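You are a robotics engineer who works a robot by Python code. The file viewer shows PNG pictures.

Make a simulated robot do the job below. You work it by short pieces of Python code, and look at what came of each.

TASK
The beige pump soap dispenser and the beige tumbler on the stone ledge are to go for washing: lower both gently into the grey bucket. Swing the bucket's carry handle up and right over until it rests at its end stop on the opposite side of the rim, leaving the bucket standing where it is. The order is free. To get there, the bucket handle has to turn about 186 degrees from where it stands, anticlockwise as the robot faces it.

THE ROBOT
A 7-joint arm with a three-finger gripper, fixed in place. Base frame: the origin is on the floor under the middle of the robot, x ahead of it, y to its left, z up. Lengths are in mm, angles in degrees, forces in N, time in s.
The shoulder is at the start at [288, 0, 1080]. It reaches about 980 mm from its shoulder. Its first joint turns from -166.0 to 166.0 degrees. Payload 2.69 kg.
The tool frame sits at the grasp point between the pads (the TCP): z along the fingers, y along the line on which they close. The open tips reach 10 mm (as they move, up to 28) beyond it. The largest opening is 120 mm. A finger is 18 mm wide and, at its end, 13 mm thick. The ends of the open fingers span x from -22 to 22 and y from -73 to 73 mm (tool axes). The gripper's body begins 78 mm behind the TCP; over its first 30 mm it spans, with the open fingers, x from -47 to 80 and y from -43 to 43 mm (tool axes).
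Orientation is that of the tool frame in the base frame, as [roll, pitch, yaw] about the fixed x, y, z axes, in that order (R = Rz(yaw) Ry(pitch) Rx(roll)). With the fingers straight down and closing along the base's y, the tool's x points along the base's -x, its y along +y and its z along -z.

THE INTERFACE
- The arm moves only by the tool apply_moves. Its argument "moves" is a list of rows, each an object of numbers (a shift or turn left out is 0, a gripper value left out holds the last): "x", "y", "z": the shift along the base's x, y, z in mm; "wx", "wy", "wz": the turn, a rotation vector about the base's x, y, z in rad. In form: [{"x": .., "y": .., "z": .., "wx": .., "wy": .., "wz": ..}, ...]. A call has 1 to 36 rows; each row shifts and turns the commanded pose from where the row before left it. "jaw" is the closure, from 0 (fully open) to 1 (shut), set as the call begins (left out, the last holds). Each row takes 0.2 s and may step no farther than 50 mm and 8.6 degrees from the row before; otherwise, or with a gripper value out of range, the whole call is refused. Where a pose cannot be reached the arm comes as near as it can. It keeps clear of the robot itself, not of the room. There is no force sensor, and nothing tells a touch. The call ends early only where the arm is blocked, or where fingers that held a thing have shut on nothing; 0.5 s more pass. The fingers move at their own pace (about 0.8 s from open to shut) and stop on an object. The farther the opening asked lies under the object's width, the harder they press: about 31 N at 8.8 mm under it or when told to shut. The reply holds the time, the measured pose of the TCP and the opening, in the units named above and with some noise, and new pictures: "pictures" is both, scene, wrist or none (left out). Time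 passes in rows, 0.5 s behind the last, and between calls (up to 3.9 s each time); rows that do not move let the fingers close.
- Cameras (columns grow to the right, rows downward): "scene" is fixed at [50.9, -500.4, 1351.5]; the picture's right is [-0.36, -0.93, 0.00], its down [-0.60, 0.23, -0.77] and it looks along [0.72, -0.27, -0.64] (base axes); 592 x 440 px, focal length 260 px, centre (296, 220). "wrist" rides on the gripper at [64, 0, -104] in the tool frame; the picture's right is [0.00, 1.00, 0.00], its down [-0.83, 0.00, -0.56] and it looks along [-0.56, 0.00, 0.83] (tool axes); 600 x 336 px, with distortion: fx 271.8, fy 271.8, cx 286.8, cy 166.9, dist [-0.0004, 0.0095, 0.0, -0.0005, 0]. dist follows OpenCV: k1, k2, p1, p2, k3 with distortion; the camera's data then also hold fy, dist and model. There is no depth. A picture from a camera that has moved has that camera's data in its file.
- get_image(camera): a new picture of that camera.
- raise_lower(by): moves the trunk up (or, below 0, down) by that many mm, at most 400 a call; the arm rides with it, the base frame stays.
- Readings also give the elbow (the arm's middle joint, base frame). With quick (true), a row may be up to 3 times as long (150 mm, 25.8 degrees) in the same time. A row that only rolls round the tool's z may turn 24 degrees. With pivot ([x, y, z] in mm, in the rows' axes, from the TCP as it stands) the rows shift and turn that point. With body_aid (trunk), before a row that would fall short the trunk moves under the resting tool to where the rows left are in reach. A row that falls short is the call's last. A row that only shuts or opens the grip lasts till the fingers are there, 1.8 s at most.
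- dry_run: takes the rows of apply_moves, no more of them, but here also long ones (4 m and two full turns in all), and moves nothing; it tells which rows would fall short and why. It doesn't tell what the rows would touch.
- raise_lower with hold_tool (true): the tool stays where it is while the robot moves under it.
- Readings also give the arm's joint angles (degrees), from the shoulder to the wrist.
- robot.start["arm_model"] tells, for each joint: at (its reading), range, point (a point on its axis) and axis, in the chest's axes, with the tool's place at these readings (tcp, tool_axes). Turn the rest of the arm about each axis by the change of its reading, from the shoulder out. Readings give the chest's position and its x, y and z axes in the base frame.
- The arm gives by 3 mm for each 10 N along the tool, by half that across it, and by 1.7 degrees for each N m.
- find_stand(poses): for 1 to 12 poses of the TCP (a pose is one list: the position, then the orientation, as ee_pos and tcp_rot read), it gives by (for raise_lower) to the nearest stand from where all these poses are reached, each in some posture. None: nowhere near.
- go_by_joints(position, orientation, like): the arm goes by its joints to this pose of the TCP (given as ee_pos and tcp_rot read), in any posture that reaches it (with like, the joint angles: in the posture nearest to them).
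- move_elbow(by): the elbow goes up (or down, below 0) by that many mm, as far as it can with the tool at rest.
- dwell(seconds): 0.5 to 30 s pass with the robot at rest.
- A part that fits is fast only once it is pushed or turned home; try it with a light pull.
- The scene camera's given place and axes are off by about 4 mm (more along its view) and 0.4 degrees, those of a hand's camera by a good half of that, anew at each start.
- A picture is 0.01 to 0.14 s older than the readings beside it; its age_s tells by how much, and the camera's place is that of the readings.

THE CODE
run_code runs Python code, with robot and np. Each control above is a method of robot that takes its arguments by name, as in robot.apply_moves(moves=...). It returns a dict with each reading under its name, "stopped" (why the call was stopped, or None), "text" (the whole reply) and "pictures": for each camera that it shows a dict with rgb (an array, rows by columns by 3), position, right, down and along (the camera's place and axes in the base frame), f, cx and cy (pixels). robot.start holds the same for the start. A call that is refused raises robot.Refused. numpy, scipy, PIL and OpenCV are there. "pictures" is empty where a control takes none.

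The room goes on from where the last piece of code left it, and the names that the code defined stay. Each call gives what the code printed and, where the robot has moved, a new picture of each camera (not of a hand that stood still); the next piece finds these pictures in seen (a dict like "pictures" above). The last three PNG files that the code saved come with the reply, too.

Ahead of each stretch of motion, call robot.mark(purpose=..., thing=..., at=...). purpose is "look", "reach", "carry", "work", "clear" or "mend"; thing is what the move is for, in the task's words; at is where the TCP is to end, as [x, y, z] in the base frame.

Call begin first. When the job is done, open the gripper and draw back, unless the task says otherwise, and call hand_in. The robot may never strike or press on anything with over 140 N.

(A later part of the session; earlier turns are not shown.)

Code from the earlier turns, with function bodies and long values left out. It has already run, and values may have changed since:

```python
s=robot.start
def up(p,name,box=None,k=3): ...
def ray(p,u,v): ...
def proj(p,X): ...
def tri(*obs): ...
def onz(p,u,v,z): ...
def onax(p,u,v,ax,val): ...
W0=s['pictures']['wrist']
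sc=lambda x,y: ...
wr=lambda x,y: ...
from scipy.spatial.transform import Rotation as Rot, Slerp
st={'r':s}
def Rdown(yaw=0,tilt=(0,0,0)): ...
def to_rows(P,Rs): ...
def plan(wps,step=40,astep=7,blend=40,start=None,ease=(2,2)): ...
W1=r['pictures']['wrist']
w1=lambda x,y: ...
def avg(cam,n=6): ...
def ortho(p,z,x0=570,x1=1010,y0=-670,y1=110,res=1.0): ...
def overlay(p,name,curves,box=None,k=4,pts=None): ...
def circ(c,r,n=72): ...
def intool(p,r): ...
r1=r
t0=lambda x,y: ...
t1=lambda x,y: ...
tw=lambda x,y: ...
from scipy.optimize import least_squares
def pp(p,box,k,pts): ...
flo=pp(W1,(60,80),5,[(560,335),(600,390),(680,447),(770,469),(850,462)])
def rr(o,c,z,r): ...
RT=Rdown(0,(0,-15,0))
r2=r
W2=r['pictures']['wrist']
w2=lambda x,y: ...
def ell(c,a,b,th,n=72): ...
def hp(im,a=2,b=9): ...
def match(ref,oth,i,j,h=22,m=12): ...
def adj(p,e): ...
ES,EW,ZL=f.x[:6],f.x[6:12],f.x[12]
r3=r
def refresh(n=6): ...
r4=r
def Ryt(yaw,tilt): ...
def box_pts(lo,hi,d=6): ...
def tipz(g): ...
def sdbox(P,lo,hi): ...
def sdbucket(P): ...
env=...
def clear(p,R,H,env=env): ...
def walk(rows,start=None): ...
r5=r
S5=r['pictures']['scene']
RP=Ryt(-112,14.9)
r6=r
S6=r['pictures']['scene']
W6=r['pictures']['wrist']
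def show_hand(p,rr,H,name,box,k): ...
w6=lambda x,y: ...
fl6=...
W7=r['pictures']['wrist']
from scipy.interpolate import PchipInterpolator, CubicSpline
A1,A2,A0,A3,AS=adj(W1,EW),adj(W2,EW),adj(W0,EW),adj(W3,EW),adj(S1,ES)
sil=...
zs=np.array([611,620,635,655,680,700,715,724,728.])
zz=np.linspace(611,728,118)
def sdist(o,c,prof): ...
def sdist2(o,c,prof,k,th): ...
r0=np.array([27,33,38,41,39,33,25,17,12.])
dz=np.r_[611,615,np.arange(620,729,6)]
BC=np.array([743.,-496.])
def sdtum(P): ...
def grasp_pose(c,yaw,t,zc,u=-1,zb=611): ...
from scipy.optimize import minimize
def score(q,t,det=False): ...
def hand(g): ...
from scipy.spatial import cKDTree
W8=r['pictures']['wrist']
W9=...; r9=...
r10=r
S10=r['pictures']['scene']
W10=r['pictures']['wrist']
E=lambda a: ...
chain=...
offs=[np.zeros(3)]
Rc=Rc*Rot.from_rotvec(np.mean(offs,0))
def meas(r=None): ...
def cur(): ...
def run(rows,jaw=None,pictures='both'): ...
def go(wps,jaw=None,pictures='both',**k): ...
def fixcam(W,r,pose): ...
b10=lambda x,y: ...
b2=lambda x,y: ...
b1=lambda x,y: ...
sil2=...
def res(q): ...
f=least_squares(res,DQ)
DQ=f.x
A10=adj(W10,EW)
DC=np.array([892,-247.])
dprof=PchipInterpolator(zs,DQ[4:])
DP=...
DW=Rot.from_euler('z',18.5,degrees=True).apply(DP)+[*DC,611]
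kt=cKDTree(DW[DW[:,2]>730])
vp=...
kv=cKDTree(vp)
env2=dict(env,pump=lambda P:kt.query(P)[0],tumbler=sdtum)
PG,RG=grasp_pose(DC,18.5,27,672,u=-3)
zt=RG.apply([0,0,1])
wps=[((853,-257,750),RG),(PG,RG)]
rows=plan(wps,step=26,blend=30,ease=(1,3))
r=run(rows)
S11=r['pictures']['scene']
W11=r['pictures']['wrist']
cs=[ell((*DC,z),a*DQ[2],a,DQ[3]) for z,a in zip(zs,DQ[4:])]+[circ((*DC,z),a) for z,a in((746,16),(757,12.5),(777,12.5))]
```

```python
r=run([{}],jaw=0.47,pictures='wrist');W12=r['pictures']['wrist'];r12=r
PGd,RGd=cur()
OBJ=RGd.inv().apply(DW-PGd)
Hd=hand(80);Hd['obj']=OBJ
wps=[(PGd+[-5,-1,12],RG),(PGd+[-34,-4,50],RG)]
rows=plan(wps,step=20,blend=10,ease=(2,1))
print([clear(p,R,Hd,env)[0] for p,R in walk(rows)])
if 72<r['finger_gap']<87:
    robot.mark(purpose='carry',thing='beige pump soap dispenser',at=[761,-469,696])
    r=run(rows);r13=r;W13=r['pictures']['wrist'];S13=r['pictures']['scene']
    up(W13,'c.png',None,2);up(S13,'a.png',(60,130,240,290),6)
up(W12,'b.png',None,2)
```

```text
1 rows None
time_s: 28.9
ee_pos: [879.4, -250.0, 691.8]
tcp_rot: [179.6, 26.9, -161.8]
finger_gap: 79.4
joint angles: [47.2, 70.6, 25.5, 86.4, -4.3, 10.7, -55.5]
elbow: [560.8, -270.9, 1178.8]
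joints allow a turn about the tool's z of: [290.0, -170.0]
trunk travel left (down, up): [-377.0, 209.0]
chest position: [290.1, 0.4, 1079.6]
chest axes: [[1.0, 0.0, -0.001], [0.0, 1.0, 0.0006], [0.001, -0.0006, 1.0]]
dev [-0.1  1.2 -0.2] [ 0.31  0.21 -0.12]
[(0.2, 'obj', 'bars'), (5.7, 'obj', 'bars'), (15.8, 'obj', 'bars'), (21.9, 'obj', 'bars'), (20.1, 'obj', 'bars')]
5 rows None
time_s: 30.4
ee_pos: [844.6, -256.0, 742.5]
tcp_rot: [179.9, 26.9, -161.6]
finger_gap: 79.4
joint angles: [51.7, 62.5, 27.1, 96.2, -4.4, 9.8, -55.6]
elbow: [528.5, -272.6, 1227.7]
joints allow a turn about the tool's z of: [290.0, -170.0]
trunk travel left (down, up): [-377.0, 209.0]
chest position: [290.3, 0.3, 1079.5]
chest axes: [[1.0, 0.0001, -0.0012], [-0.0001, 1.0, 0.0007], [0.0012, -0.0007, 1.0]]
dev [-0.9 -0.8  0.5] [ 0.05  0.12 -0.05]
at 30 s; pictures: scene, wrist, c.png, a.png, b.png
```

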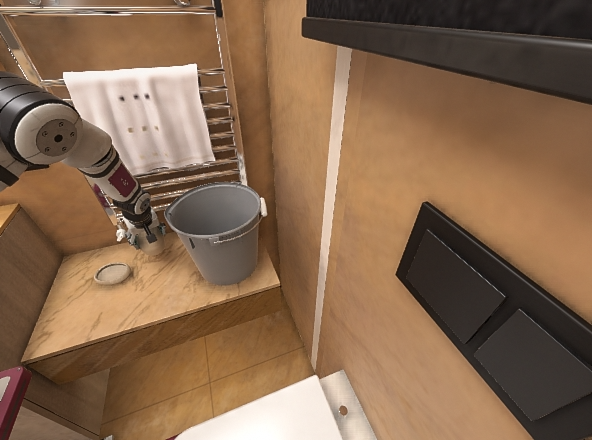

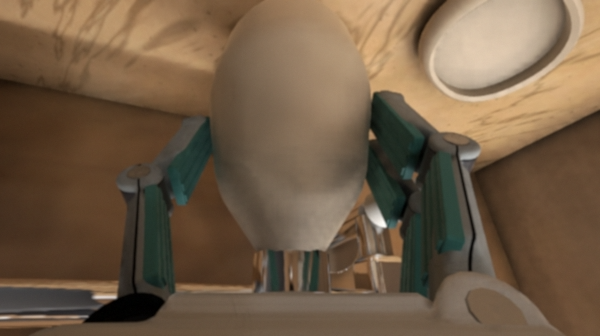

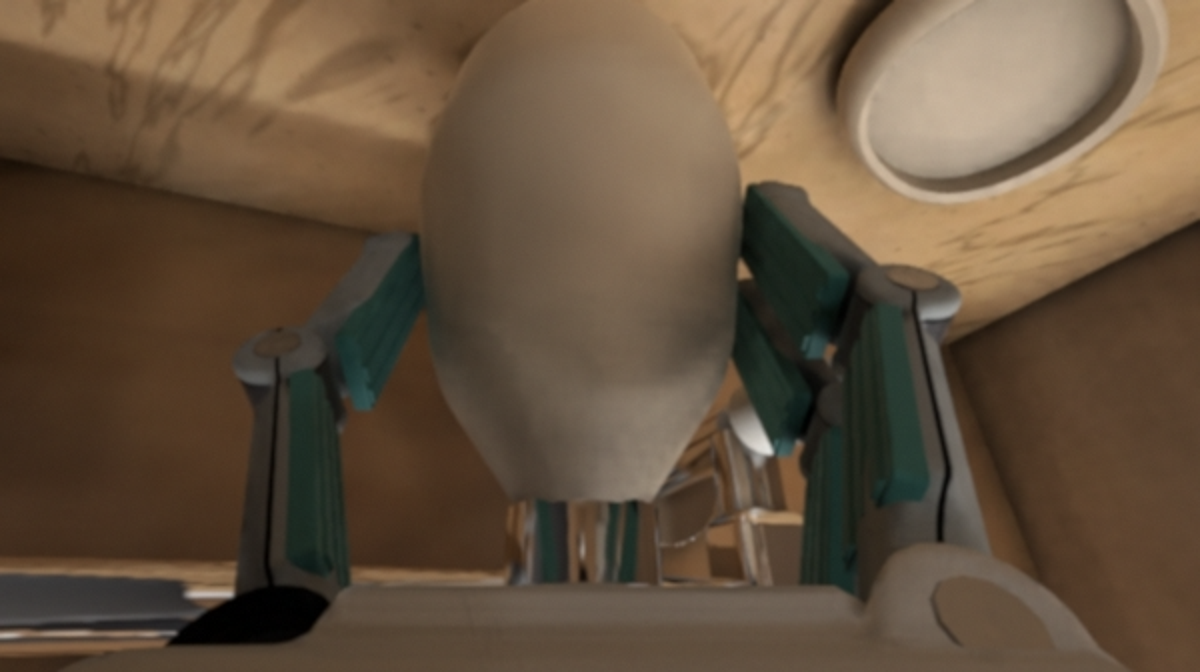

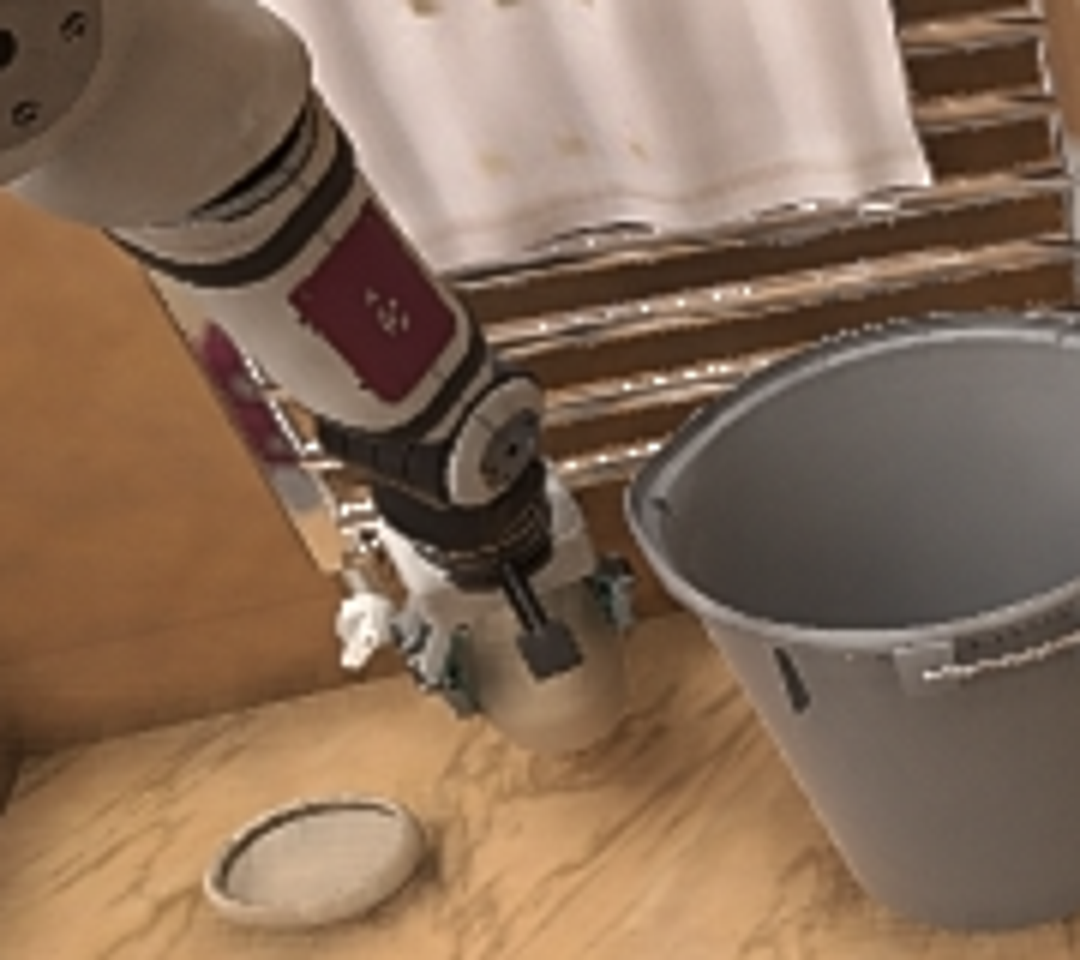

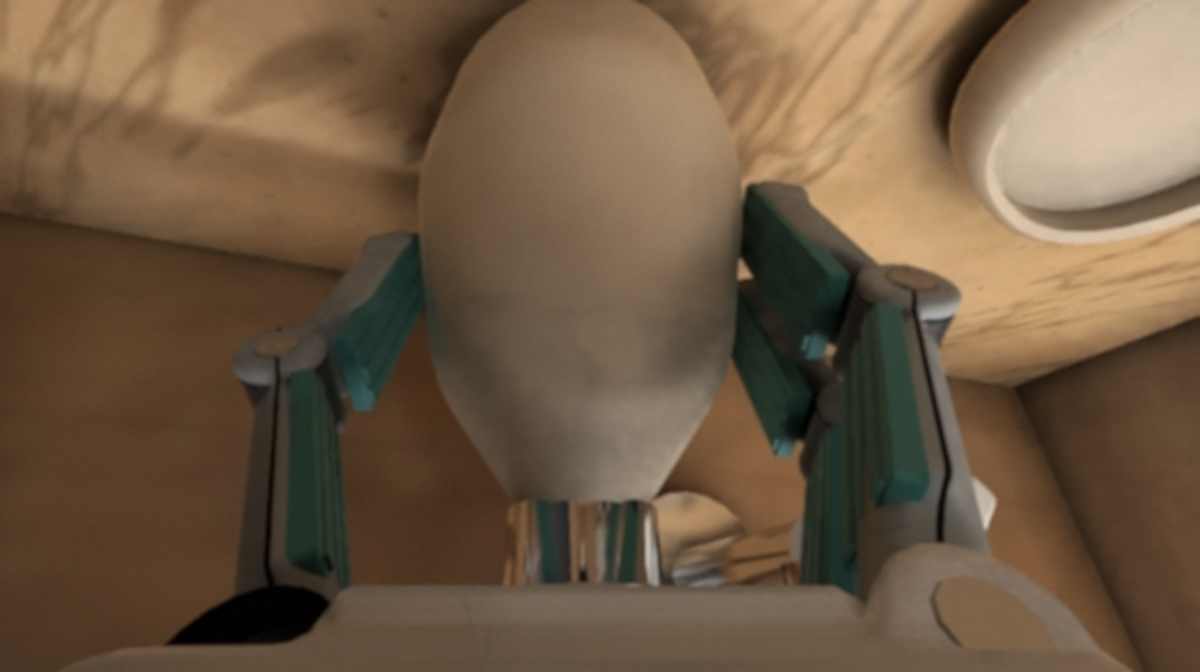

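```python
A9=adj(W9,EW);A8=adj(W8,EW);A6=adj(W6,EW);A7=adj(W7,EW)
t9=pp(A9,(0,0),3,[(770,2),(700,30),(670,100),(690,170),(740,210),(790,218),(850,190),(884,120),(862,50),(820,12)])
t8=pp(A8,(0,0),2,[(365,395),(400,462),(480,500),(580,514),(680,500),(760,462),(795,392),(580,268),(470,286),(700,290)])
f=least_squares(lambda q:[.5*rr(o,q[:2],q[2],q[3]) for o in t9]+[rr(o,q[:2],q[2],q[3]) for o in t8],[713,-539,714,37.5]);print('tumbler',f.x.round(1),f.fun.round(1));TC=f.x[:2]
f=least_squares(lambda q:[rr(o,q[:2],q[2],37.2) for o in t9],[713,-539,714]);print(f.x)
fl=pp(A9,(0,0),3,[(1113,0),(1075,70),(1020,125),(950,160),(885,171),(650,0),(672,45)])+[(A6,*o[1:]) for o in fl6]+pp(A7,(0,0),3,[(342,0),(400,105),(480,205),(560,275),(625,317),(1200,316),(1300,252),(1400,162),(1470,80),(1523,0)])
f=least_squares(lambda q:[rr(o,q[:2],q[2],q[3]) for o in fl]+[.4*rr((A1,*o[1:]),q[:2],q[2],q[3]) for o in flo],[743,-497,614,100]);print('floor',f.x.round(1),f.fun.round(1))
Hrel=hand(93);HP=np.vstack(list(Hrel.values()))
def place_pose(c,yaw,dzz=4):
    Rz=Rot.from_euler('z',yaw-18.5,degrees=True);return Rz.apply(PGd-[*DC,0])+[*c,dzz],Rz*RGd
def score(q,det=False):
    p,R=place_pose(BC+q[:2],q[2]);P=R.apply(OBJ)+p;Q=R.apply(HP)+p
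    v=[sdbucket(P).min(),sdtum(P).min(),sdbucket(Q).min(),sdtum(Q).min()]
    return np.round(v,1) if det else -min(v)
for yaw in(0,6,12,18,24):
    f=minimize(lambda q:score(np.r_[q,yaw]),[40,20],method='Nelder-Mead',options=dict(xatol=.3,fatol=.1,initial_simplex=[[35,20],[42,20],[35,28]]))
    print(yaw,f.x.round(1),score(np.r_[f.x,yaw],True),clear(*place_pose(BC+f.x,yaw),Hrel,{'b':sdbucket,'t':sdtum})[:4])
```

```text
tumbler [ 716.1 -531.4  724.4   36.1] [ 0.3  0.4  0.4  0.5  0.1 -0.5 -1.4 -0.6 -0.1  0.5 -0.8 -0.1 -0.3  0.2
  0.3  0.7 -0.2  0.3  0.   0.1]
[ 714.93050074 -535.20024705  715.15461185]
floor [ 743.5 -494.1  621.   100.2] [-0.9  0.6  0.8 -0.2 -0.5  0.1  0.3 -0.2  0.3  0.4  0.  -0.4 -0.2  0.3
  0.6  0.4  0.1 -0.9  0.3  0.7  0.2 -0.5 -0.8  0.2  0.6  0.5 -0.2 -1.
 -1.2 -0.9 -0.7  0.1]
0 [55.3 16.3] [-1.3  6.8  3.6  7.2] [(3.6, 'tip+', 'b'), (7.2, 'link-', 't'), (11.7, 'tip-', 't'), (14.9, 'link+', 'b')]
6 [41.2 25.5] [0.8 1.8 7.3 0.7] [(0.7, 'link-', 't'), (3.6, 'tip-', 't'), (7.3, 'tip+', 'b'), (11.1, 'wrist', 'b')]
12 [36.9 30.5] [1.6 1.7 7.1 1.7] [(1.7, 'link-', 't'), (5.6, 'tip-', 't'), (7.1, 'tip+', 'b'), (9.7, 'wrist', 'b')]
18 [30.3 37.1] [2.3 2.3 5.2 2.4] [(2.4, 'link-', 't'), (5.2, 'tip+', 'b'), (6.3, 'tip-', 't'), (6.6, 'wrist', 'b')]
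24 [22.7 42.8] [2.6 2.6 2.9 2.7] [(2.7, 'link-', 't'), (2.9, 'tip+', 'b'), (3.4, 'cam', 'b'), (3.5, 'wrist', 'b')]
at 30 s; pictures: none, as the robot has not moved
```

```python
BC=np.array([743.4,-495.2]);TC=np.array([714.5,-536.5])
def sdtum(P): 
    q=np.stack([np.hypot(*(P[:,:2]-TC).T)-37.2,P[:,2]-717],1);return np.linalg.norm(np.maximum(q,0),axis=1)+np.minimum(q.max(1),0)
def sdin(P):
    rad=np.hypot(*(P[:,:2]-BC).T);inner=100.4+(P[:,2]-616)*(129.5-100.4)/(866-616)
    return np.where(P[:,2]<870,(inner-rad)*.99,np.hypot(np.maximum(131-rad,0),P[:,2]-870))
Hrel=hand(89);HP=np.vstack(list(Hrel.values()))
for lean in(0,4):
  for yaw in(-20,-10,0,6,12,18,25,80,95,110):
    best=(-99,)
    p0,R=place_pose(BC,yaw)
    if lean:
        ax=Rot.from_rotvec(np.radians(lean)*np.array([-np.sin(np.radians(yaw)),np.cos(np.radians(yaw)),0]));c=np.array([*BC,660]);p0=ax.apply(p0-c)+c+[0,0,2.5];R=ax*R
    P0=R.apply(OBJ)+p0;Q0=R.apply(HP)+p0
    for rad in np.arange(42,58,1):
        for az in np.arange(10,105,3):
            d=np.array([rad*np.cos(np.radians(az)),rad*np.sin(np.radians(az)),0])
            v=[sdin(P0+d).min(),sdtum(P0+d).min()]
            if min(v)<best[0]:continue
            v+=[sdin(Q0+d).min(),sdtum(Q0+d).min()]
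            if min(v)>best[0]:best=(round(min(v),1),rad,az,d.round(1),np.round(v,1))
    print(lean,yaw,best)
```

```text
0 -20 (np.float64(-4.5), np.int64(53), np.int64(28), array([46.8, 24.9,  0. ]), array([ 0.8, 18. , -2. , -4.5]))
0 -10 (np.float64(-1.9), np.int64(51), np.int64(10), array([50.2,  8.9,  0. ]), array([-1.9,  6.7,  9.3, -1.9]))
0 0 (np.float64(1.6), np.int64(47), np.int64(13), array([45.8, 10.6,  0. ]), array([ 1.6,  1.9, 15.8,  1.6]))
0 6 (np.float64(3.0), np.int64(46), np.int64(25), array([41.7, 19.4,  0. ]), array([ 3. ,  4.1, 13.6,  3.4]))
0 12 (np.float64(4.3), np.int64(45), np.int64(37), array([35.9, 27.1,  0. ]), array([ 4.6,  5.1, 10.4,  4.3]))
0 18 (np.float64(5.2), np.int64(45), np.int64(49), array([29.5, 34. ,  0. ]), array([5.5, 6.1, 7. , 5.2]))
0 25 (np.float64(5.7), np.int64(45), np.int64(58), array([23.8, 38.2,  0. ]), array([5.7, 5.8, 5.8, 7.1]))
0 80 (np.float64(2.5), np.int64(46), np.int64(70), array([15.7, 43.2,  0. ]), array([ 2.5,  3. , 16.1,  2.9]))
0 95 (np.float64(0.0), np.int64(48), np.int64(94), array([-3.3, 47.9,  0. ]), array([ 0.1,  0.9, 18.9,  0. ]))
0 110 (np.float64(-5.3), np.int64(54), np.int64(97), array([-6.6, 53.6,  0. ]), array([-5.3,  8.1, 17. , -5. ]))
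4 -20 (np.float64(-1.5), np.int64(52), np.int64(22), array([48.2, 19.5,  0. ]), array([ 0.8, 14.8, -0.3, -1.5]))
4 -10 (np.float64(0.2), np.int64(49), np.int64(10), array([48.3,  8.5,  0. ]), array([ 0.4,  5. , 10. ,  0.2]))
4 0 (np.float64(3.5), np.int64(46), np.int64(22), array([42.7, 17.2,  0. ]), array([ 3.5,  4.9, 11.7,  4.4]))
4 6 (np.float64(5.3), np.int64(45), np.int64(34), array([37.3, 25.2,  0. ]), array([ 5.3,  6.1, 10.4,  5.5]))
4 12 (np.float64(6.2), np.int64(45), np.int64(46), array([31.3, 32.4,  0. ]), array([6.2, 7.3, 8.5, 6.6]))
4 18 (np.float64(6.8), np.int64(45), np.int64(58), array([23.8, 38.2,  0. ]), array([7.1, 7.4, 6.8, 7.1]))
4 25 (np.float64(6.1), np.int64(45), np.int64(67), array([17.6, 41.4,  0. ]), array([7.5, 6.1, 6.3, 9.7]))
4 80 (np.float64(3.9), np.int64(45), np.int64(58), array([23.8, 38.2,  0. ]), array([ 4.5,  3.9, 18.9,  4.3]))
4 95 (np.float64(1.6), np.int64(47), np.int64(88), array([ 1.6, 47. ,  0. ]), array([ 1.6,  2. , 25. ,  2.2]))
4 110 (np.float64(-2.4), np.int64(51), np.int64(103), array([-11.5,  49.7,   0. ]), array([-2.4,  3.1, 22.1, -2.1]))
at 30 s; pictures: none, as the robot has not moved
```

```python
AM=s['arm_model']
def fk(q,chest=np.array([290.1,.3,1079.6])):
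    R=Rot.identity();t=np.zeros(3);pts=[];axs=[]
    for i in range(7):
        p=np.array(AM['point'][i]);a=np.array(AM['axis'][i]);pts.append(R.apply(p)+t+chest);axs.append(R.apply(a))
        Ri=Rot.from_rotvec(a*np.radians(q[i]-AM['at'][i]));t=t+R.apply(p-Ri.apply(p));R=R*Ri
    return R.apply(AM['tcp'])+t+chest,R*Rot.from_matrix(np.array(AM['tool_axes']).T),pts,axs
for rr_,S_,box,k,a,edge in((r5,S5,(155,70),8,(263,207),[(215,75),(350,230),(270,335),(120,170)]),(r6,S6,(170,165),11,(505,310),[(490,185),(585,300),(480,425),(372,300)]),(r10,S10,(60,110),6,(450,425),[(455,340),(405,488)])):
    t,R,pts,axs=fk(rr_['joint angles']);print((t-rr_['ee_pos']).round(1))
    o,d=ray(*pp(adj(S_,ES),box,k,[a])[0]);w=pts[5]+(np.array(rr_['ee_pos'])-t)
    sol=np.linalg.lstsq(np.stack([d,-axs[5]],1),w-o,rcond=None);print('disc offset',sol[0][1].round(1),'miss',np.sqrt(sol[1]).round(1))
    c=w+axs[5]*sol[0][1]*.7
    print([round(np.linalg.norm(np.cross(c-ray(*e)[0],ray(*e)[1])),1) for e in pp(adj(S_,ES),box,k,edge)])
PD,RD=place_pose(BC+[30.5,33],17);print(PD)
envc=dict(env,tumbler=sdtum)
wps=[((800,-250,815),RG),((782,-255,985),RG),((770,-370,1010),RG),((PD[0]-2,PD[1]-3,965),RD)]
rows=plan(wps,step=38,blend=60,ease=(2,3))
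for p,R in walk(rows):print(p.round(),clear(p,R,Hd,envc)[:2])
for z in(930,900,860,820,790,760,730,700):print(z,clear(np.r_[PD[:2],z],RD,Hd,envc)[:3])
print(robot.dry_run(moves=rows+[dict(z=-270)])['text'])
```

```text
[-0.9  2.5  3.7]
disc offset -38.1 miss [0.9]
[np.float64(32.1), np.float64(28.8), np.float64(33.1), np.float64(30.1)]
[ 0.6 -0.3  5.7]
disc offset -40.4 miss [2.2]
[np.float64(32.9), np.float64(27.9), np.float64(29.1), np.float64(24.9)]
[-0.1  0.9  4.6]
disc offset -39.4 miss [1.]
[np.float64(33.5), np.float64(30.7)]
[ 761.26263707 -466.06362958  696.04764679]
[ 839. -254.  752.] [(17.4, 'obj', 'bars'), (23.7, 'body', 'bucket')]
[ 827. -253.  772.] [(17.8, 'obj', 'bars'), (26.6, 'body', 'bucket')]
[ 810. -251.  804.] [(26.6, 'obj', 'bars'), (33.4, 'body', 'bucket')]
[ 799. -251.  837.] [(35.9, 'obj', 'bars'), (37.6, 'link-', 'bucket')]
[ 794. -252.  872.] [(40.8, 'obj', 'bars'), (41.7, 'link-', 'bucket')]
[ 790. -253.  908.] [(44.6, 'obj', 'bars'), (51.6, 'obj', 'towel')]
[ 786. -255.  943.] [(44.5, 'obj', 'towel'), (48.4, 'obj', 'bars')]
[ 783. -266.  970.] [(44.3, 'obj', 'towel'), (52.1, 'obj', 'bars')]
[ 779. -288.  989.] [(47.8, 'obj', 'towel'), (51.4, 'obj', 'bucket')]
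[ 775. -319.  999.] [(48.2, 'obj', 'bucket'), (51.5, 'obj', 'towel')]
[ 772. -354. 1002.] [(51.3, 'obj', 'bucket'), (55.1, 'obj', 'towel')]
[ 768. -387.  998.] [(47.4, 'obj', 'bucket'), (58.6, 'obj', 'towel')]
[ 765. -420.  987.] [(39.5, 'obj', 'bucket'), (62.0, 'obj', 'towel')]
[ 762. -445.  976.] [(41.3, 'obj', 'bucket'), (64.6, 'obj', 'towel')]
[ 760. -461.  969.] [(48.4, 'obj', 'bucket'), (66.5, 'obj', 'towel')]
[ 759. -469.  965.] [(51.5, 'obj', 'bucket'), (67.6, 'obj', 'towel')]
930 [(33.1, 'obj', 'bucket'), (65.1, 'tip+', 'bucket'), (71.5, 'obj', 'towel')]
900 [(27.8, 'obj', 'bucket'), (49.4, 'tip+', 'bucket'), (61.6, 'link+', 'bucket')]
860 [(23.3, 'obj', 'bucket'), (35.8, 'tip+', 'bucket'), (44.5, 'link+', 'bucket')]
820 [(18.8, 'obj', 'bucket'), (24.2, 'cam', 'bucket'), (26.8, 'tip+', 'bucket')]
790 [(15.5, 'obj', 'bucket'), (16.2, 'obj', 'tumbler'), (17.1, 'cam', 'bucket')]
760 [(6.4, 'obj', 'tumbler'), (12.1, 'obj', 'bucket'), (13.7, 'cam', 'bucket')]
730 [(6.0, 'obj', 'tumbler'), (8.7, 'obj', 'bucket'), (10.3, 'cam', 'bucket')]
700 [(5.3, 'obj', 'bucket'), (6.0, 'obj', 'tumbler'), (6.8, 'link-', 'tumbler')]
every row is in reach
at 30 s; pictures: scene, wrist
```

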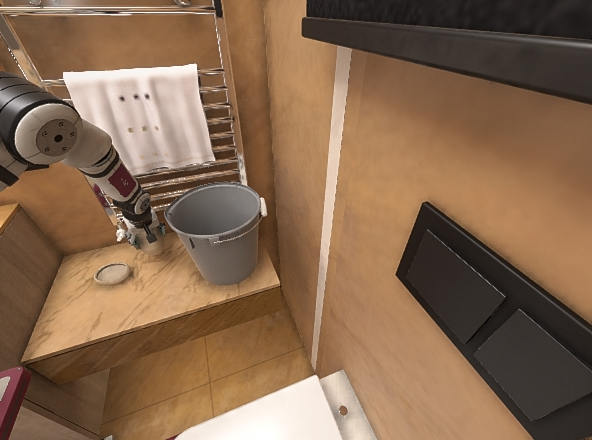

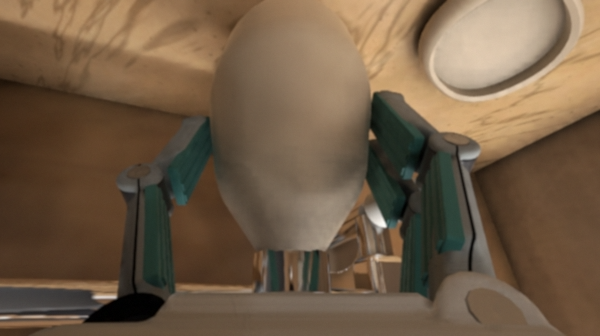

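```python
wps=[((800,-250,815),RG),((783,-255,978),RG),((772,-370,1000),RG),((PD[0]-2,PD[1]-6,975),RD),((PD[0]+2,PD[1]+2,822),RD)]
rows=plan(wps,step=38,blend=55,ease=(2,3))
m=min(clear(p,R,Hd,envc)[0] for p,R in walk(rows));print(m,len(rows));assert m[0]>12
robot.mark(purpose='carry',thing='beige pump soap dispenser',at=PD.round().tolist())
r=run(rows);r14=r;W14=r['pictures']['wrist'];S14=r['pictures']['scene']
bk=[circ((*BC,870),135),circ((*BC,618),100.4)]
overlay(adj(W14,EW),'b.png',bk[1:]+[circ((*TC,716),37.2)],None,3);overlay(adj(S14,ES),'a.png',bk,(100,100,300,300),5)
```

```text
(16.3, 'obj', 'bucket') 19
19 rows None
time_s: 35.1
ee_pos: [762.1, -463.2, 822.5]
tcp_rot: [179.7, 27.0, -163.3]
finger_gap: 79.4
joint angles: [72.4, 62.2, 33.1, 79.2, -5.0, 35.4, -70.4]
elbow: [419.5, -339.3, 1234.4]
joints allow a turn about the tool's z of: [280.0, -130.0]
trunk travel left (down, up): [-377.0, 209.0]
chest position: [290.1, -0.2, 1079.6]
chest axes: [[1.0, 0.0, -0.0011], [0.0, 1.0, 0.0011], [0.0011, -0.0011, 1.0]]
dev [-1.2  0.9  0.5] [ 0.26  0.08 -0.16]
at 35 s; pictures: scene, wrist, b.png, a.png
```

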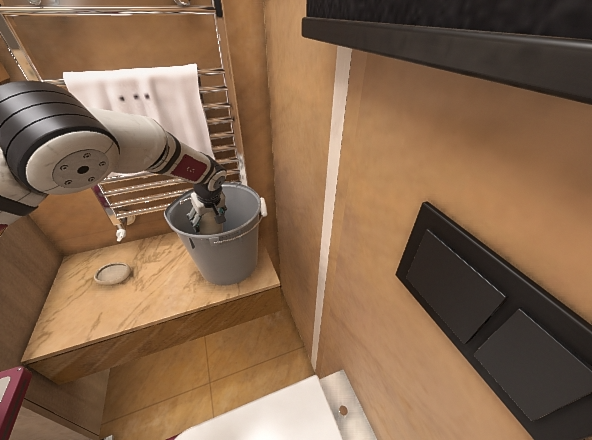

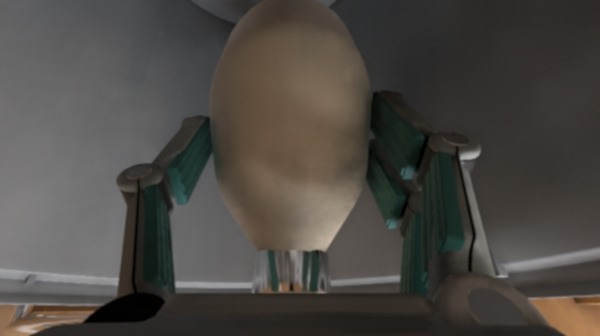

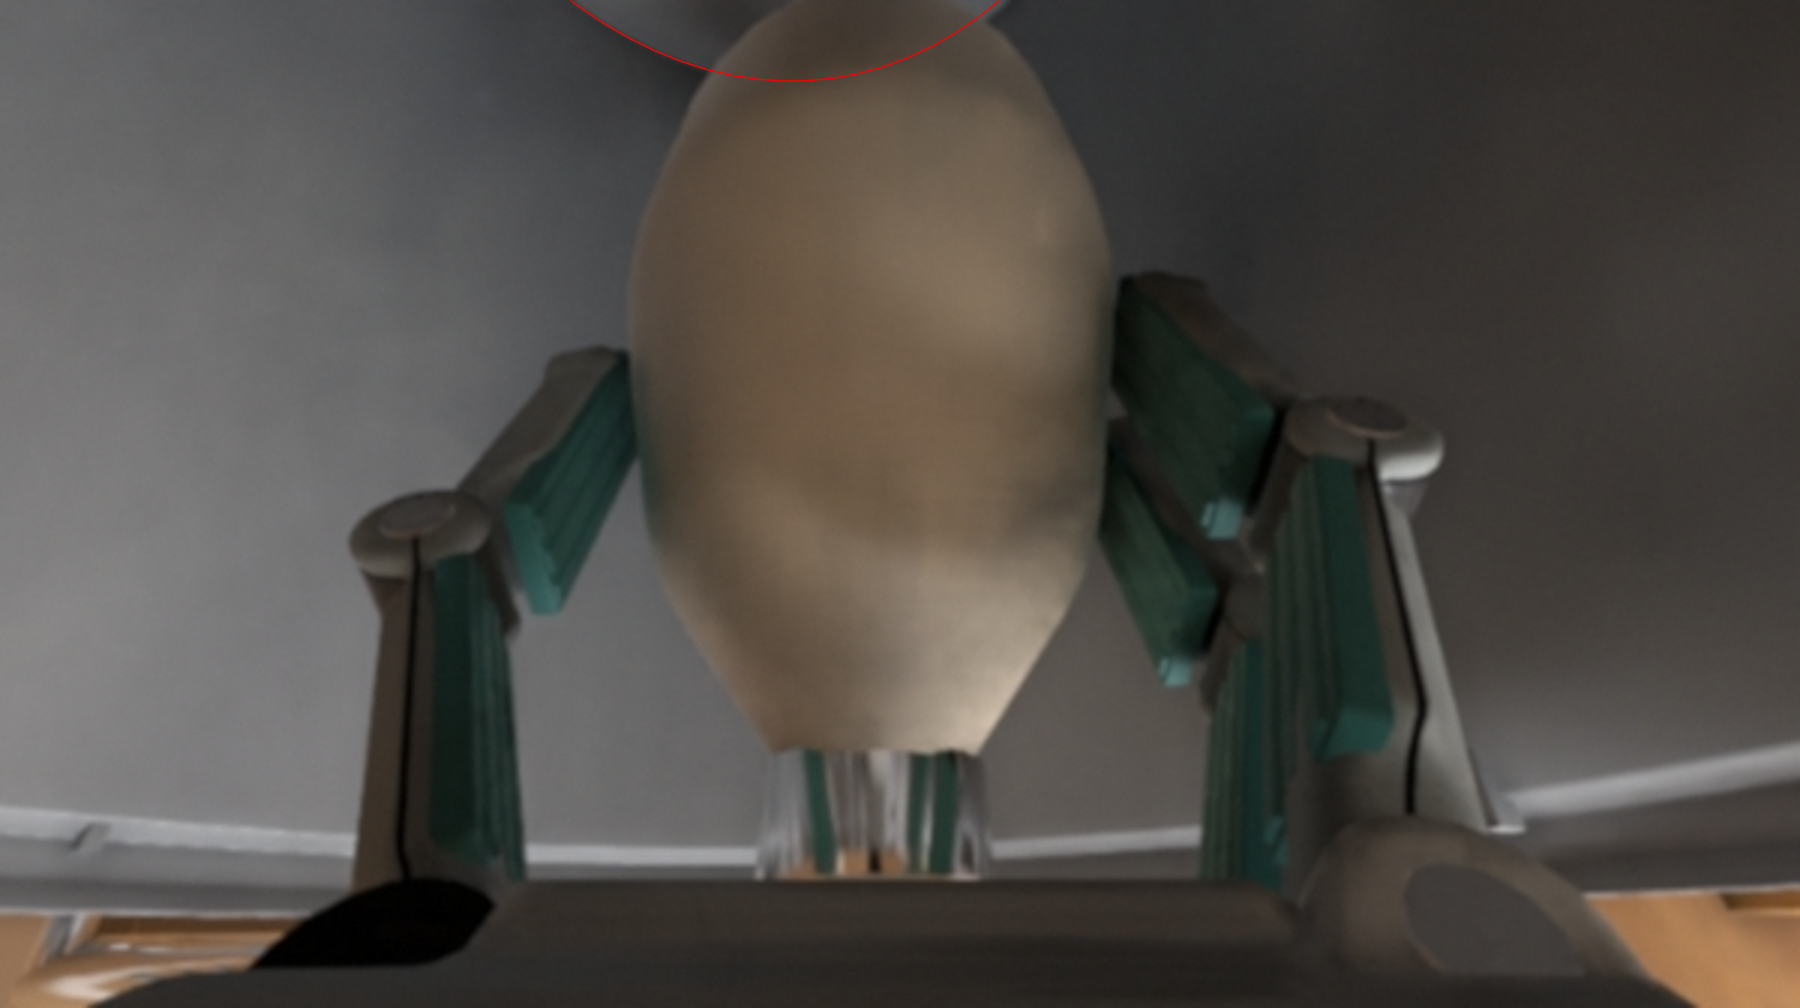

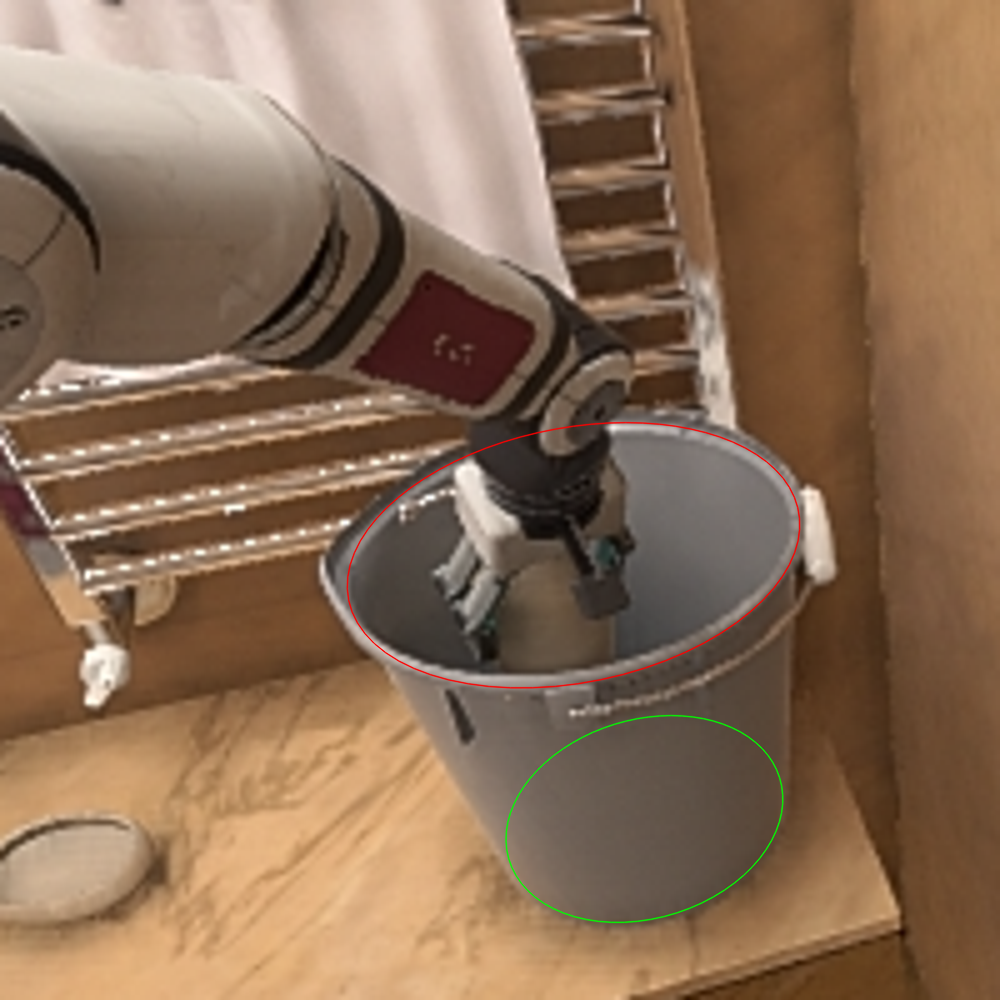

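```python
p0=cur()[0]
zsq=[812,795,775,756,739,725,714,706,701,698,696.2,695]
P=[p0]+[np.r_[PD[:2]+np.interp(z,[700,760],[0,2]),z] for z in zsq]
r=run(to_rows(P,[cur()[1]]*len(P)));r15=r;W15=r['pictures']['wrist'];S15=r['pictures']['scene']
overlay(adj(W15,EW),'b.png',bk[1:]+[circ((*TC,716),37.2),circ((*TC,616),37.2)],None,3);overlay(adj(S15,ES),'a.png',bk,(100,100,300,300),5)
```

```text
12 rows None
time_s: 37.9
ee_pos: [759.8, -465.8, 696.8]
tcp_rot: [179.6, 27.0, -163.2]
finger_gap: 79.4
joint angles: [70.8, 76.2, 31.1, 72.7, -7.1, 28.9, -74.5]
elbow: [435.1, -360.7, 1139.9]
joints allow a turn about the tool's z of: [290.0, -130.0]
trunk travel left (down, up): [-377.0, 209.0]
chest position: [290.1, -0.2, 1079.6]
chest axes: [[1.0, 0.0, -0.0011], [0.0, 1.0, 0.0011], [0.0011, -0.0011, 1.0]]
dev [-1.5  0.3  1.8] [ 0.34  0.1  -0.02]
at 38 s; pictures: scene, wrist, b.png, a.png
```

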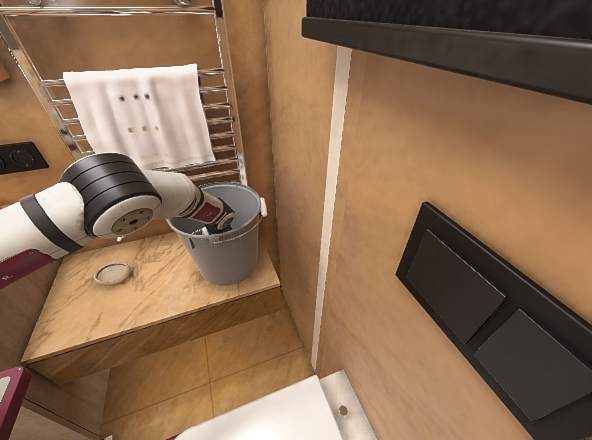

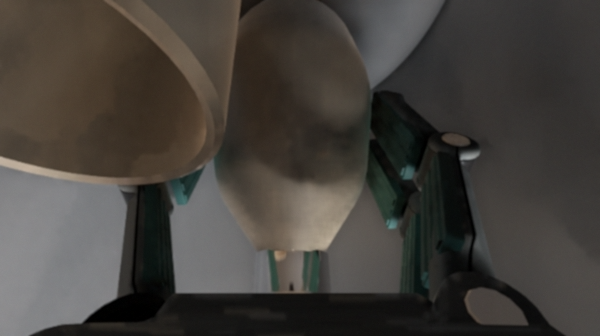

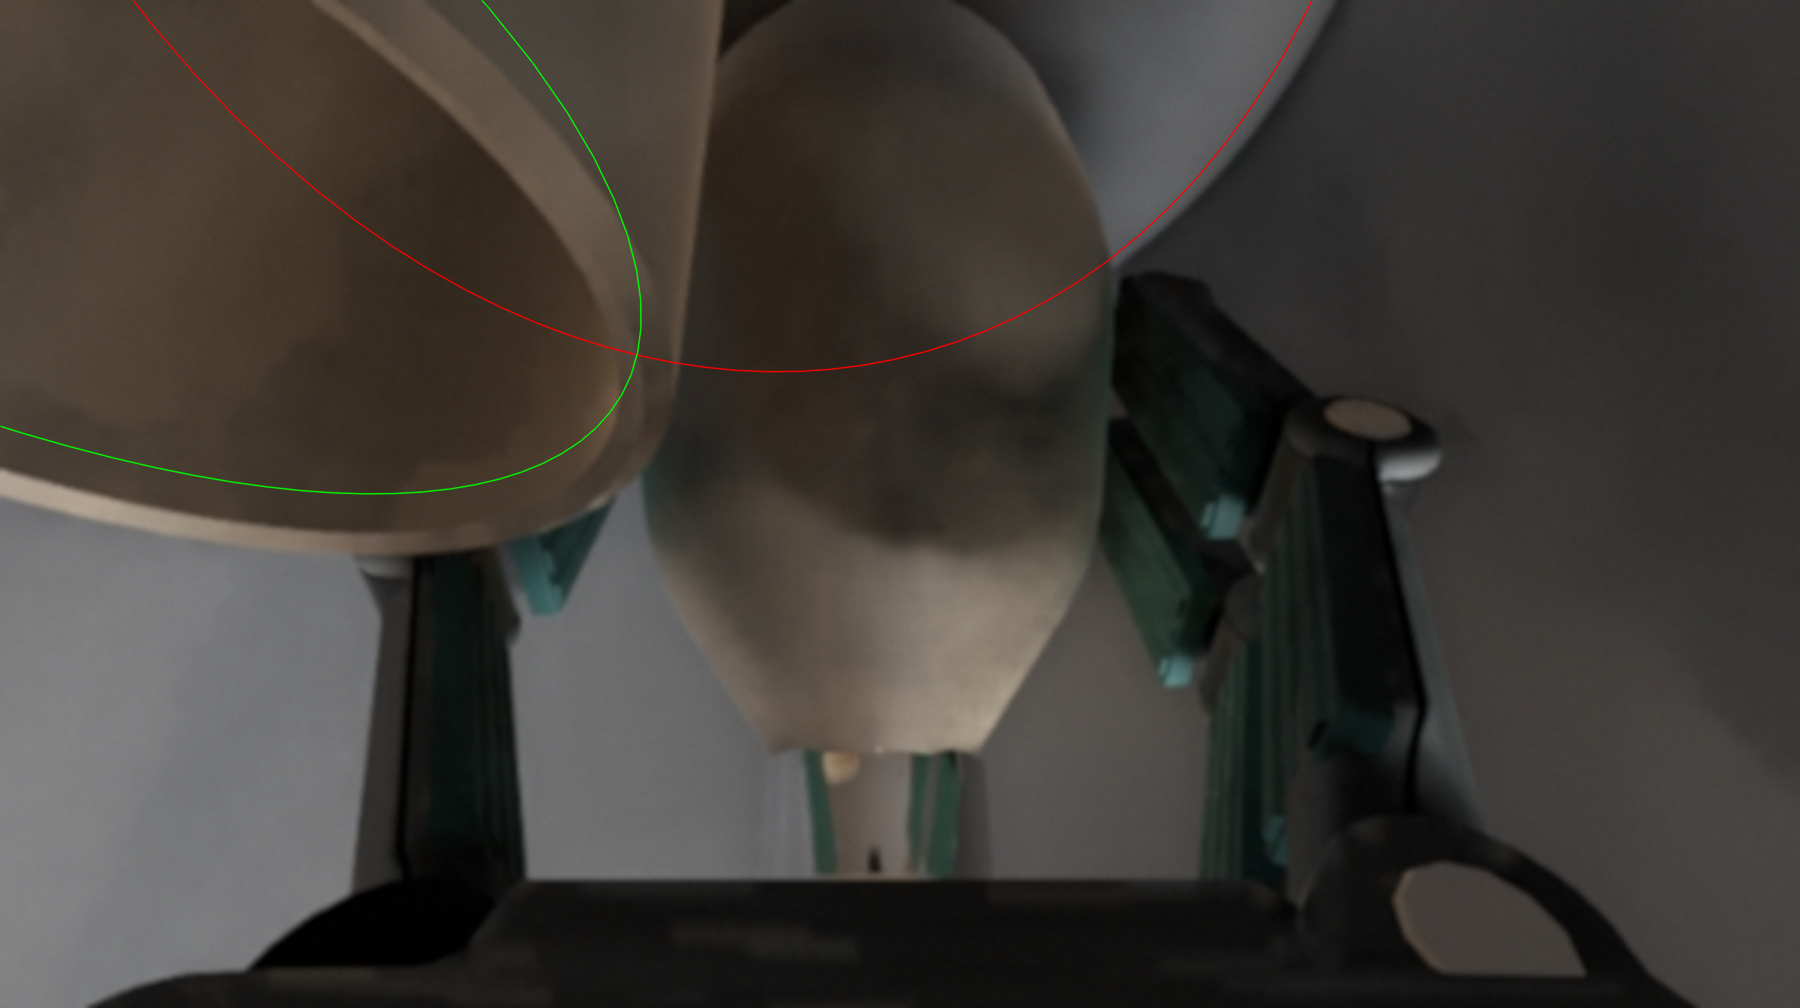

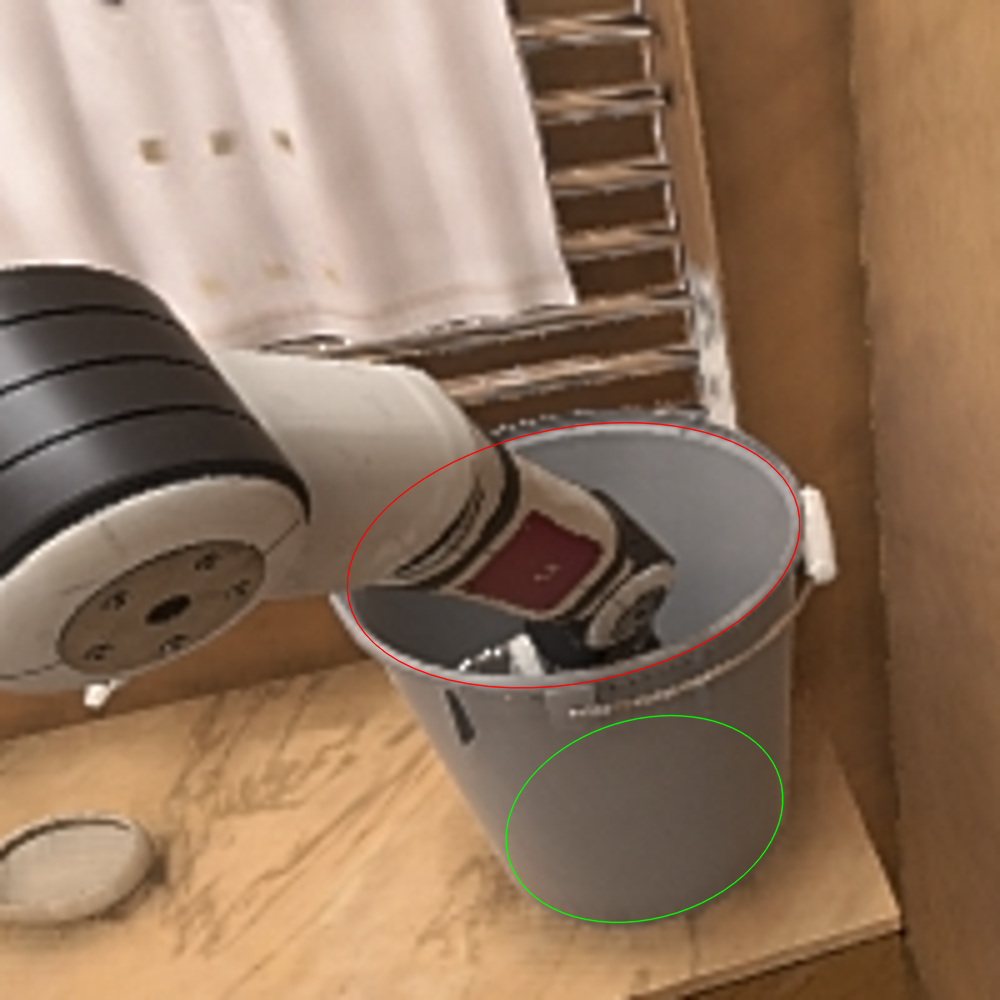

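```python
A15=adj(W15,EW)
t15=pp(A15,(0,0),3,[(0,497),(150,532),(300,552),(450,552),(560,527),(640,475),(672,400),(650,280),(580,165),(500,85),(400,0)])
f=least_squares(lambda q:[rr(o,q[:2],q[2],37.2) for o in t15]+[.15*rr(o,q[:2],q[2],37.2) for o in t9],[713,-539,716]);print('tumbler',f.x.round(1),f.fun.round(1));TQ=f.x
print('cam in cmd tool',cur()[1].inv().apply(np.array(W15['position'])-cur()[0]))
print('wall corner',[onax(AS,u,v,0,999) for u,v in((264.5,10),(270,120),(274,200))])
def sdtum(P): 
    q=np.stack([np.hypot(*(P[:,:2]-TQ[:2]).T)-37.2,P[:,2]-TQ[2]],1);return np.linalg.norm(np.maximum(q,0),axis=1)+np.minimum(q.max(1),0)
pc,Rc=cur()
DPd=np.vstack([DP]+[ell((0,0,z-611),float(dprof(z))*DQ[2],float(dprof(z)),0,120) for z in np.arange(650,728,2.)])
DN=Rc.apply(RGd.inv().apply(Rot.from_euler('z',18.5,degrees=True).apply(DPd)+[*DC,611]-PGd))+pc+[0,0,.5];kd=cKDTree(DN)
envb={'bucket':sdin,'tumbler':sdtum,'disp':lambda P:kd.query(P)[0]}
Hr=hand(90);HP=np.vstack(list(Hr.values()))
print(clear(pc,Rc,Hr,envb)[:6])
prev=np.zeros(4);sol=[]
for h in(15,30,45,60,75,90,110,135):
    def cost(q):
        Q=Ryt(17+q[2],27+q[3]).apply(HP)+pc+[q[0],q[1],h]
        v=np.array([f(Q).min() for f in envb.values()]);return 2*np.log(np.exp(-v/2).sum())+.004*np.sum(((q-prev)*[1,1,2,2])**2)
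    f=minimize(cost,prev,method='Nelder-Mead',options=dict(xatol=.2,fatol=.05,initial_simplex=np.vstack([prev,prev-2*np.eye(4)])));prev=f.x;sol.append((h,f.x))
    print(h,f.x.round(1),clear(pc+[*f.x[:2],h],Ryt(17+f.x[2],27+f.x[3]),Hr,envb)[:3])
```

```text
tumbler [ 714.4 -533.4  723.3] [ 0.2  0.3 -0.1 -0.3 -0.3 -0.   0.1  0.4  0.4 -0.1 -0.5  0.1 -0.1 -0.3
 -0.3 -0.4 -0.4 -0.4  0.   0.2  0.2]
cam in cmd tool [ 6.36924889e+01 -7.14601289e-02 -1.05291917e+02]
wall corner [array([ 999. , -757.5, 1341.3]), array([ 999. , -753.9, 1025. ]), array([ 999. , -749.9,  665.5])]
[(1.1, 'link-', 'tumbler'), (4.0, 'tip+', 'disp'), (4.1, 'tip-', 'disp'), (6.2, 'body', 'disp'), (7.2, 'wrist', 'bucket'), (7.3, 'cam', 'bucket')]
15 [ 0.6 -0.1  2.  -3.3] [(6.5, 'tip+', 'disp'), (6.5, 'tip-', 'disp'), (10.4, 'link+', 'disp')]
30 [-2.7 -2.1  5.3 -3.1] [(10.4, 'tip+', 'disp'), (10.4, 'tip-', 'disp'), (10.5, 'link+', 'disp')]
45 [-8.9 -7.6 13.8 -7.8] [(17.4, 'link+', 'disp'), (17.4, 'tip+', 'disp'), (17.4, 'tip-', 'disp')]
60 [-10.8 -13.8  23.7 -13.1] [(26.1, 'tip+', 'disp'), (26.1, 'tip-', 'disp'), (28.8, 'cam', 'bucket')]
75 [-13.7 -20.9  29.9 -19.2] [(33.1, 'tip+', 'disp'), (33.2, 'tip-', 'disp'), (35.6, 'tip-', 'tumbler')]
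90 [-22.6 -31.2  33.5 -26.5] [(43.7, 'tip+', 'tumbler'), (43.7, 'tip-', 'tumbler'), (43.9, 'tip+', 'disp')]
110 [-24.3 -41.4  40.1 -31.2] [(50.8, 'tip+', 'disp'), (50.9, 'link+', 'bucket'), (50.9, 'tip+', 'bucket')]
135 [-21.5 -41.7  42.7 -31.2] [(56.0, 'link+', 'bucket'), (56.0, 'link-', 'bucket'), (56.0, 'tip+', 'bucket')]
at 38 s; pictures: none, as the robot has not moved
```

```python
def hframe(psi):
    p=np.radians(psi);return np.array([np.cos(p),np.sin(p),0]),np.array([np.sin(p),-np.cos(p),0]),np.array([0,0,1.])
def hpt(q,u,rad,th):
    eu,ev,ez=hframe(q[3]);t=np.radians(th)
    return np.array(q[:3])+np.multiply.outer(u,eu)+np.multiply.outer(rad,ev*np.cos(t)+ez*np.sin(t))
ph=np.linspace(0,np.pi,400)
def wire(q,th): return hpt(q,-q[4]*np.cos(ph),q[5]*np.sin(ph),th)
wp=pp(A0,(190,150),7,[(500,408),(400,420),(300,455),(220,505),(165,560)])+pp(A1,(60,80),5,[(400,232),(300,252),(230,285),(175,335)])+pp(AS,(150,165),9,[(700,678),(800,640),(900,582),(970,522),(1000,485)])
pv=pp(A0,(190,150),7,[(612,420)])+pp(A1,(60,80),5,[(548,242)])+pp(AS,(150,165),9,[(582,696)])
gn=pp(A0,(190,150),7,[(136,578)])+pp(AS,(150,165),9,[(1030,445)])
gf_=pp(A0,(190,150),7,[(127,745)])+pp(AS,(150,165),9,[(1008,305)])
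def rd(o,X):
    oo,d=ray(*o);return np.linalg.norm(np.cross(np.atleast_2d(X)-oo,d),axis=1).min()
def res(q):
    out=[rd(o,wire(q,-3)) for o in wp]
    for obs,X in((pv,hpt(q,-q[4],0,0)),(gn,hpt(q,-q[7],q[6],-3)),(gf_,hpt(q,q[7],q[6],-3))):
        for o in obs:out+=list((proj(o[0],X)[0]-o[1:])*2.3)
    return out+list((q[:2]-BC)*2)
f=least_squares(res,[743.4,-495.2,855,-10.5,143,147,146,45]);HQ=f.x;print(HQ.round(1),f.fun.round(1))
def gripc(q,th,rg=9):
    eu,ev,ez=hframe(q[3]);t=np.linspace(0,2*np.pi,25)
    return [hpt(q,u,q[6],th)+rg*(np.outer(np.cos(t),ev)+np.outer(np.sin(t),ez)) for u in(-q[7],q[7])]
hc=[wire(HQ,-3)]+gripc(HQ,-3)+[wire(HQ,183)]+gripc(HQ,183)
overlay(AS,'a.png',hc,(150,165,290,265),10);overlay(A0,'b.png',hc,(190,190,350,300),9);overlay(A1,'c.png',hc,(60,110,280,280),6)
```

```text
[ 743.4 -495.3  860.9   -9.7  148.1  145.6  146.    43.2] [ 1.1  0.9  0.3  0.3  1.1  0.7  0.6  0.4  0.9  0.5  1.   1.6  0.7  0.6
  1.  -0.1 -1.2  0.1 -1.3  0.7 -0.4  0.7  1.   0.9  1.6  0.4  0.9  0.5
  0.1 -0.2]
at 38 s; pictures: a.png, b.png, c.png
```

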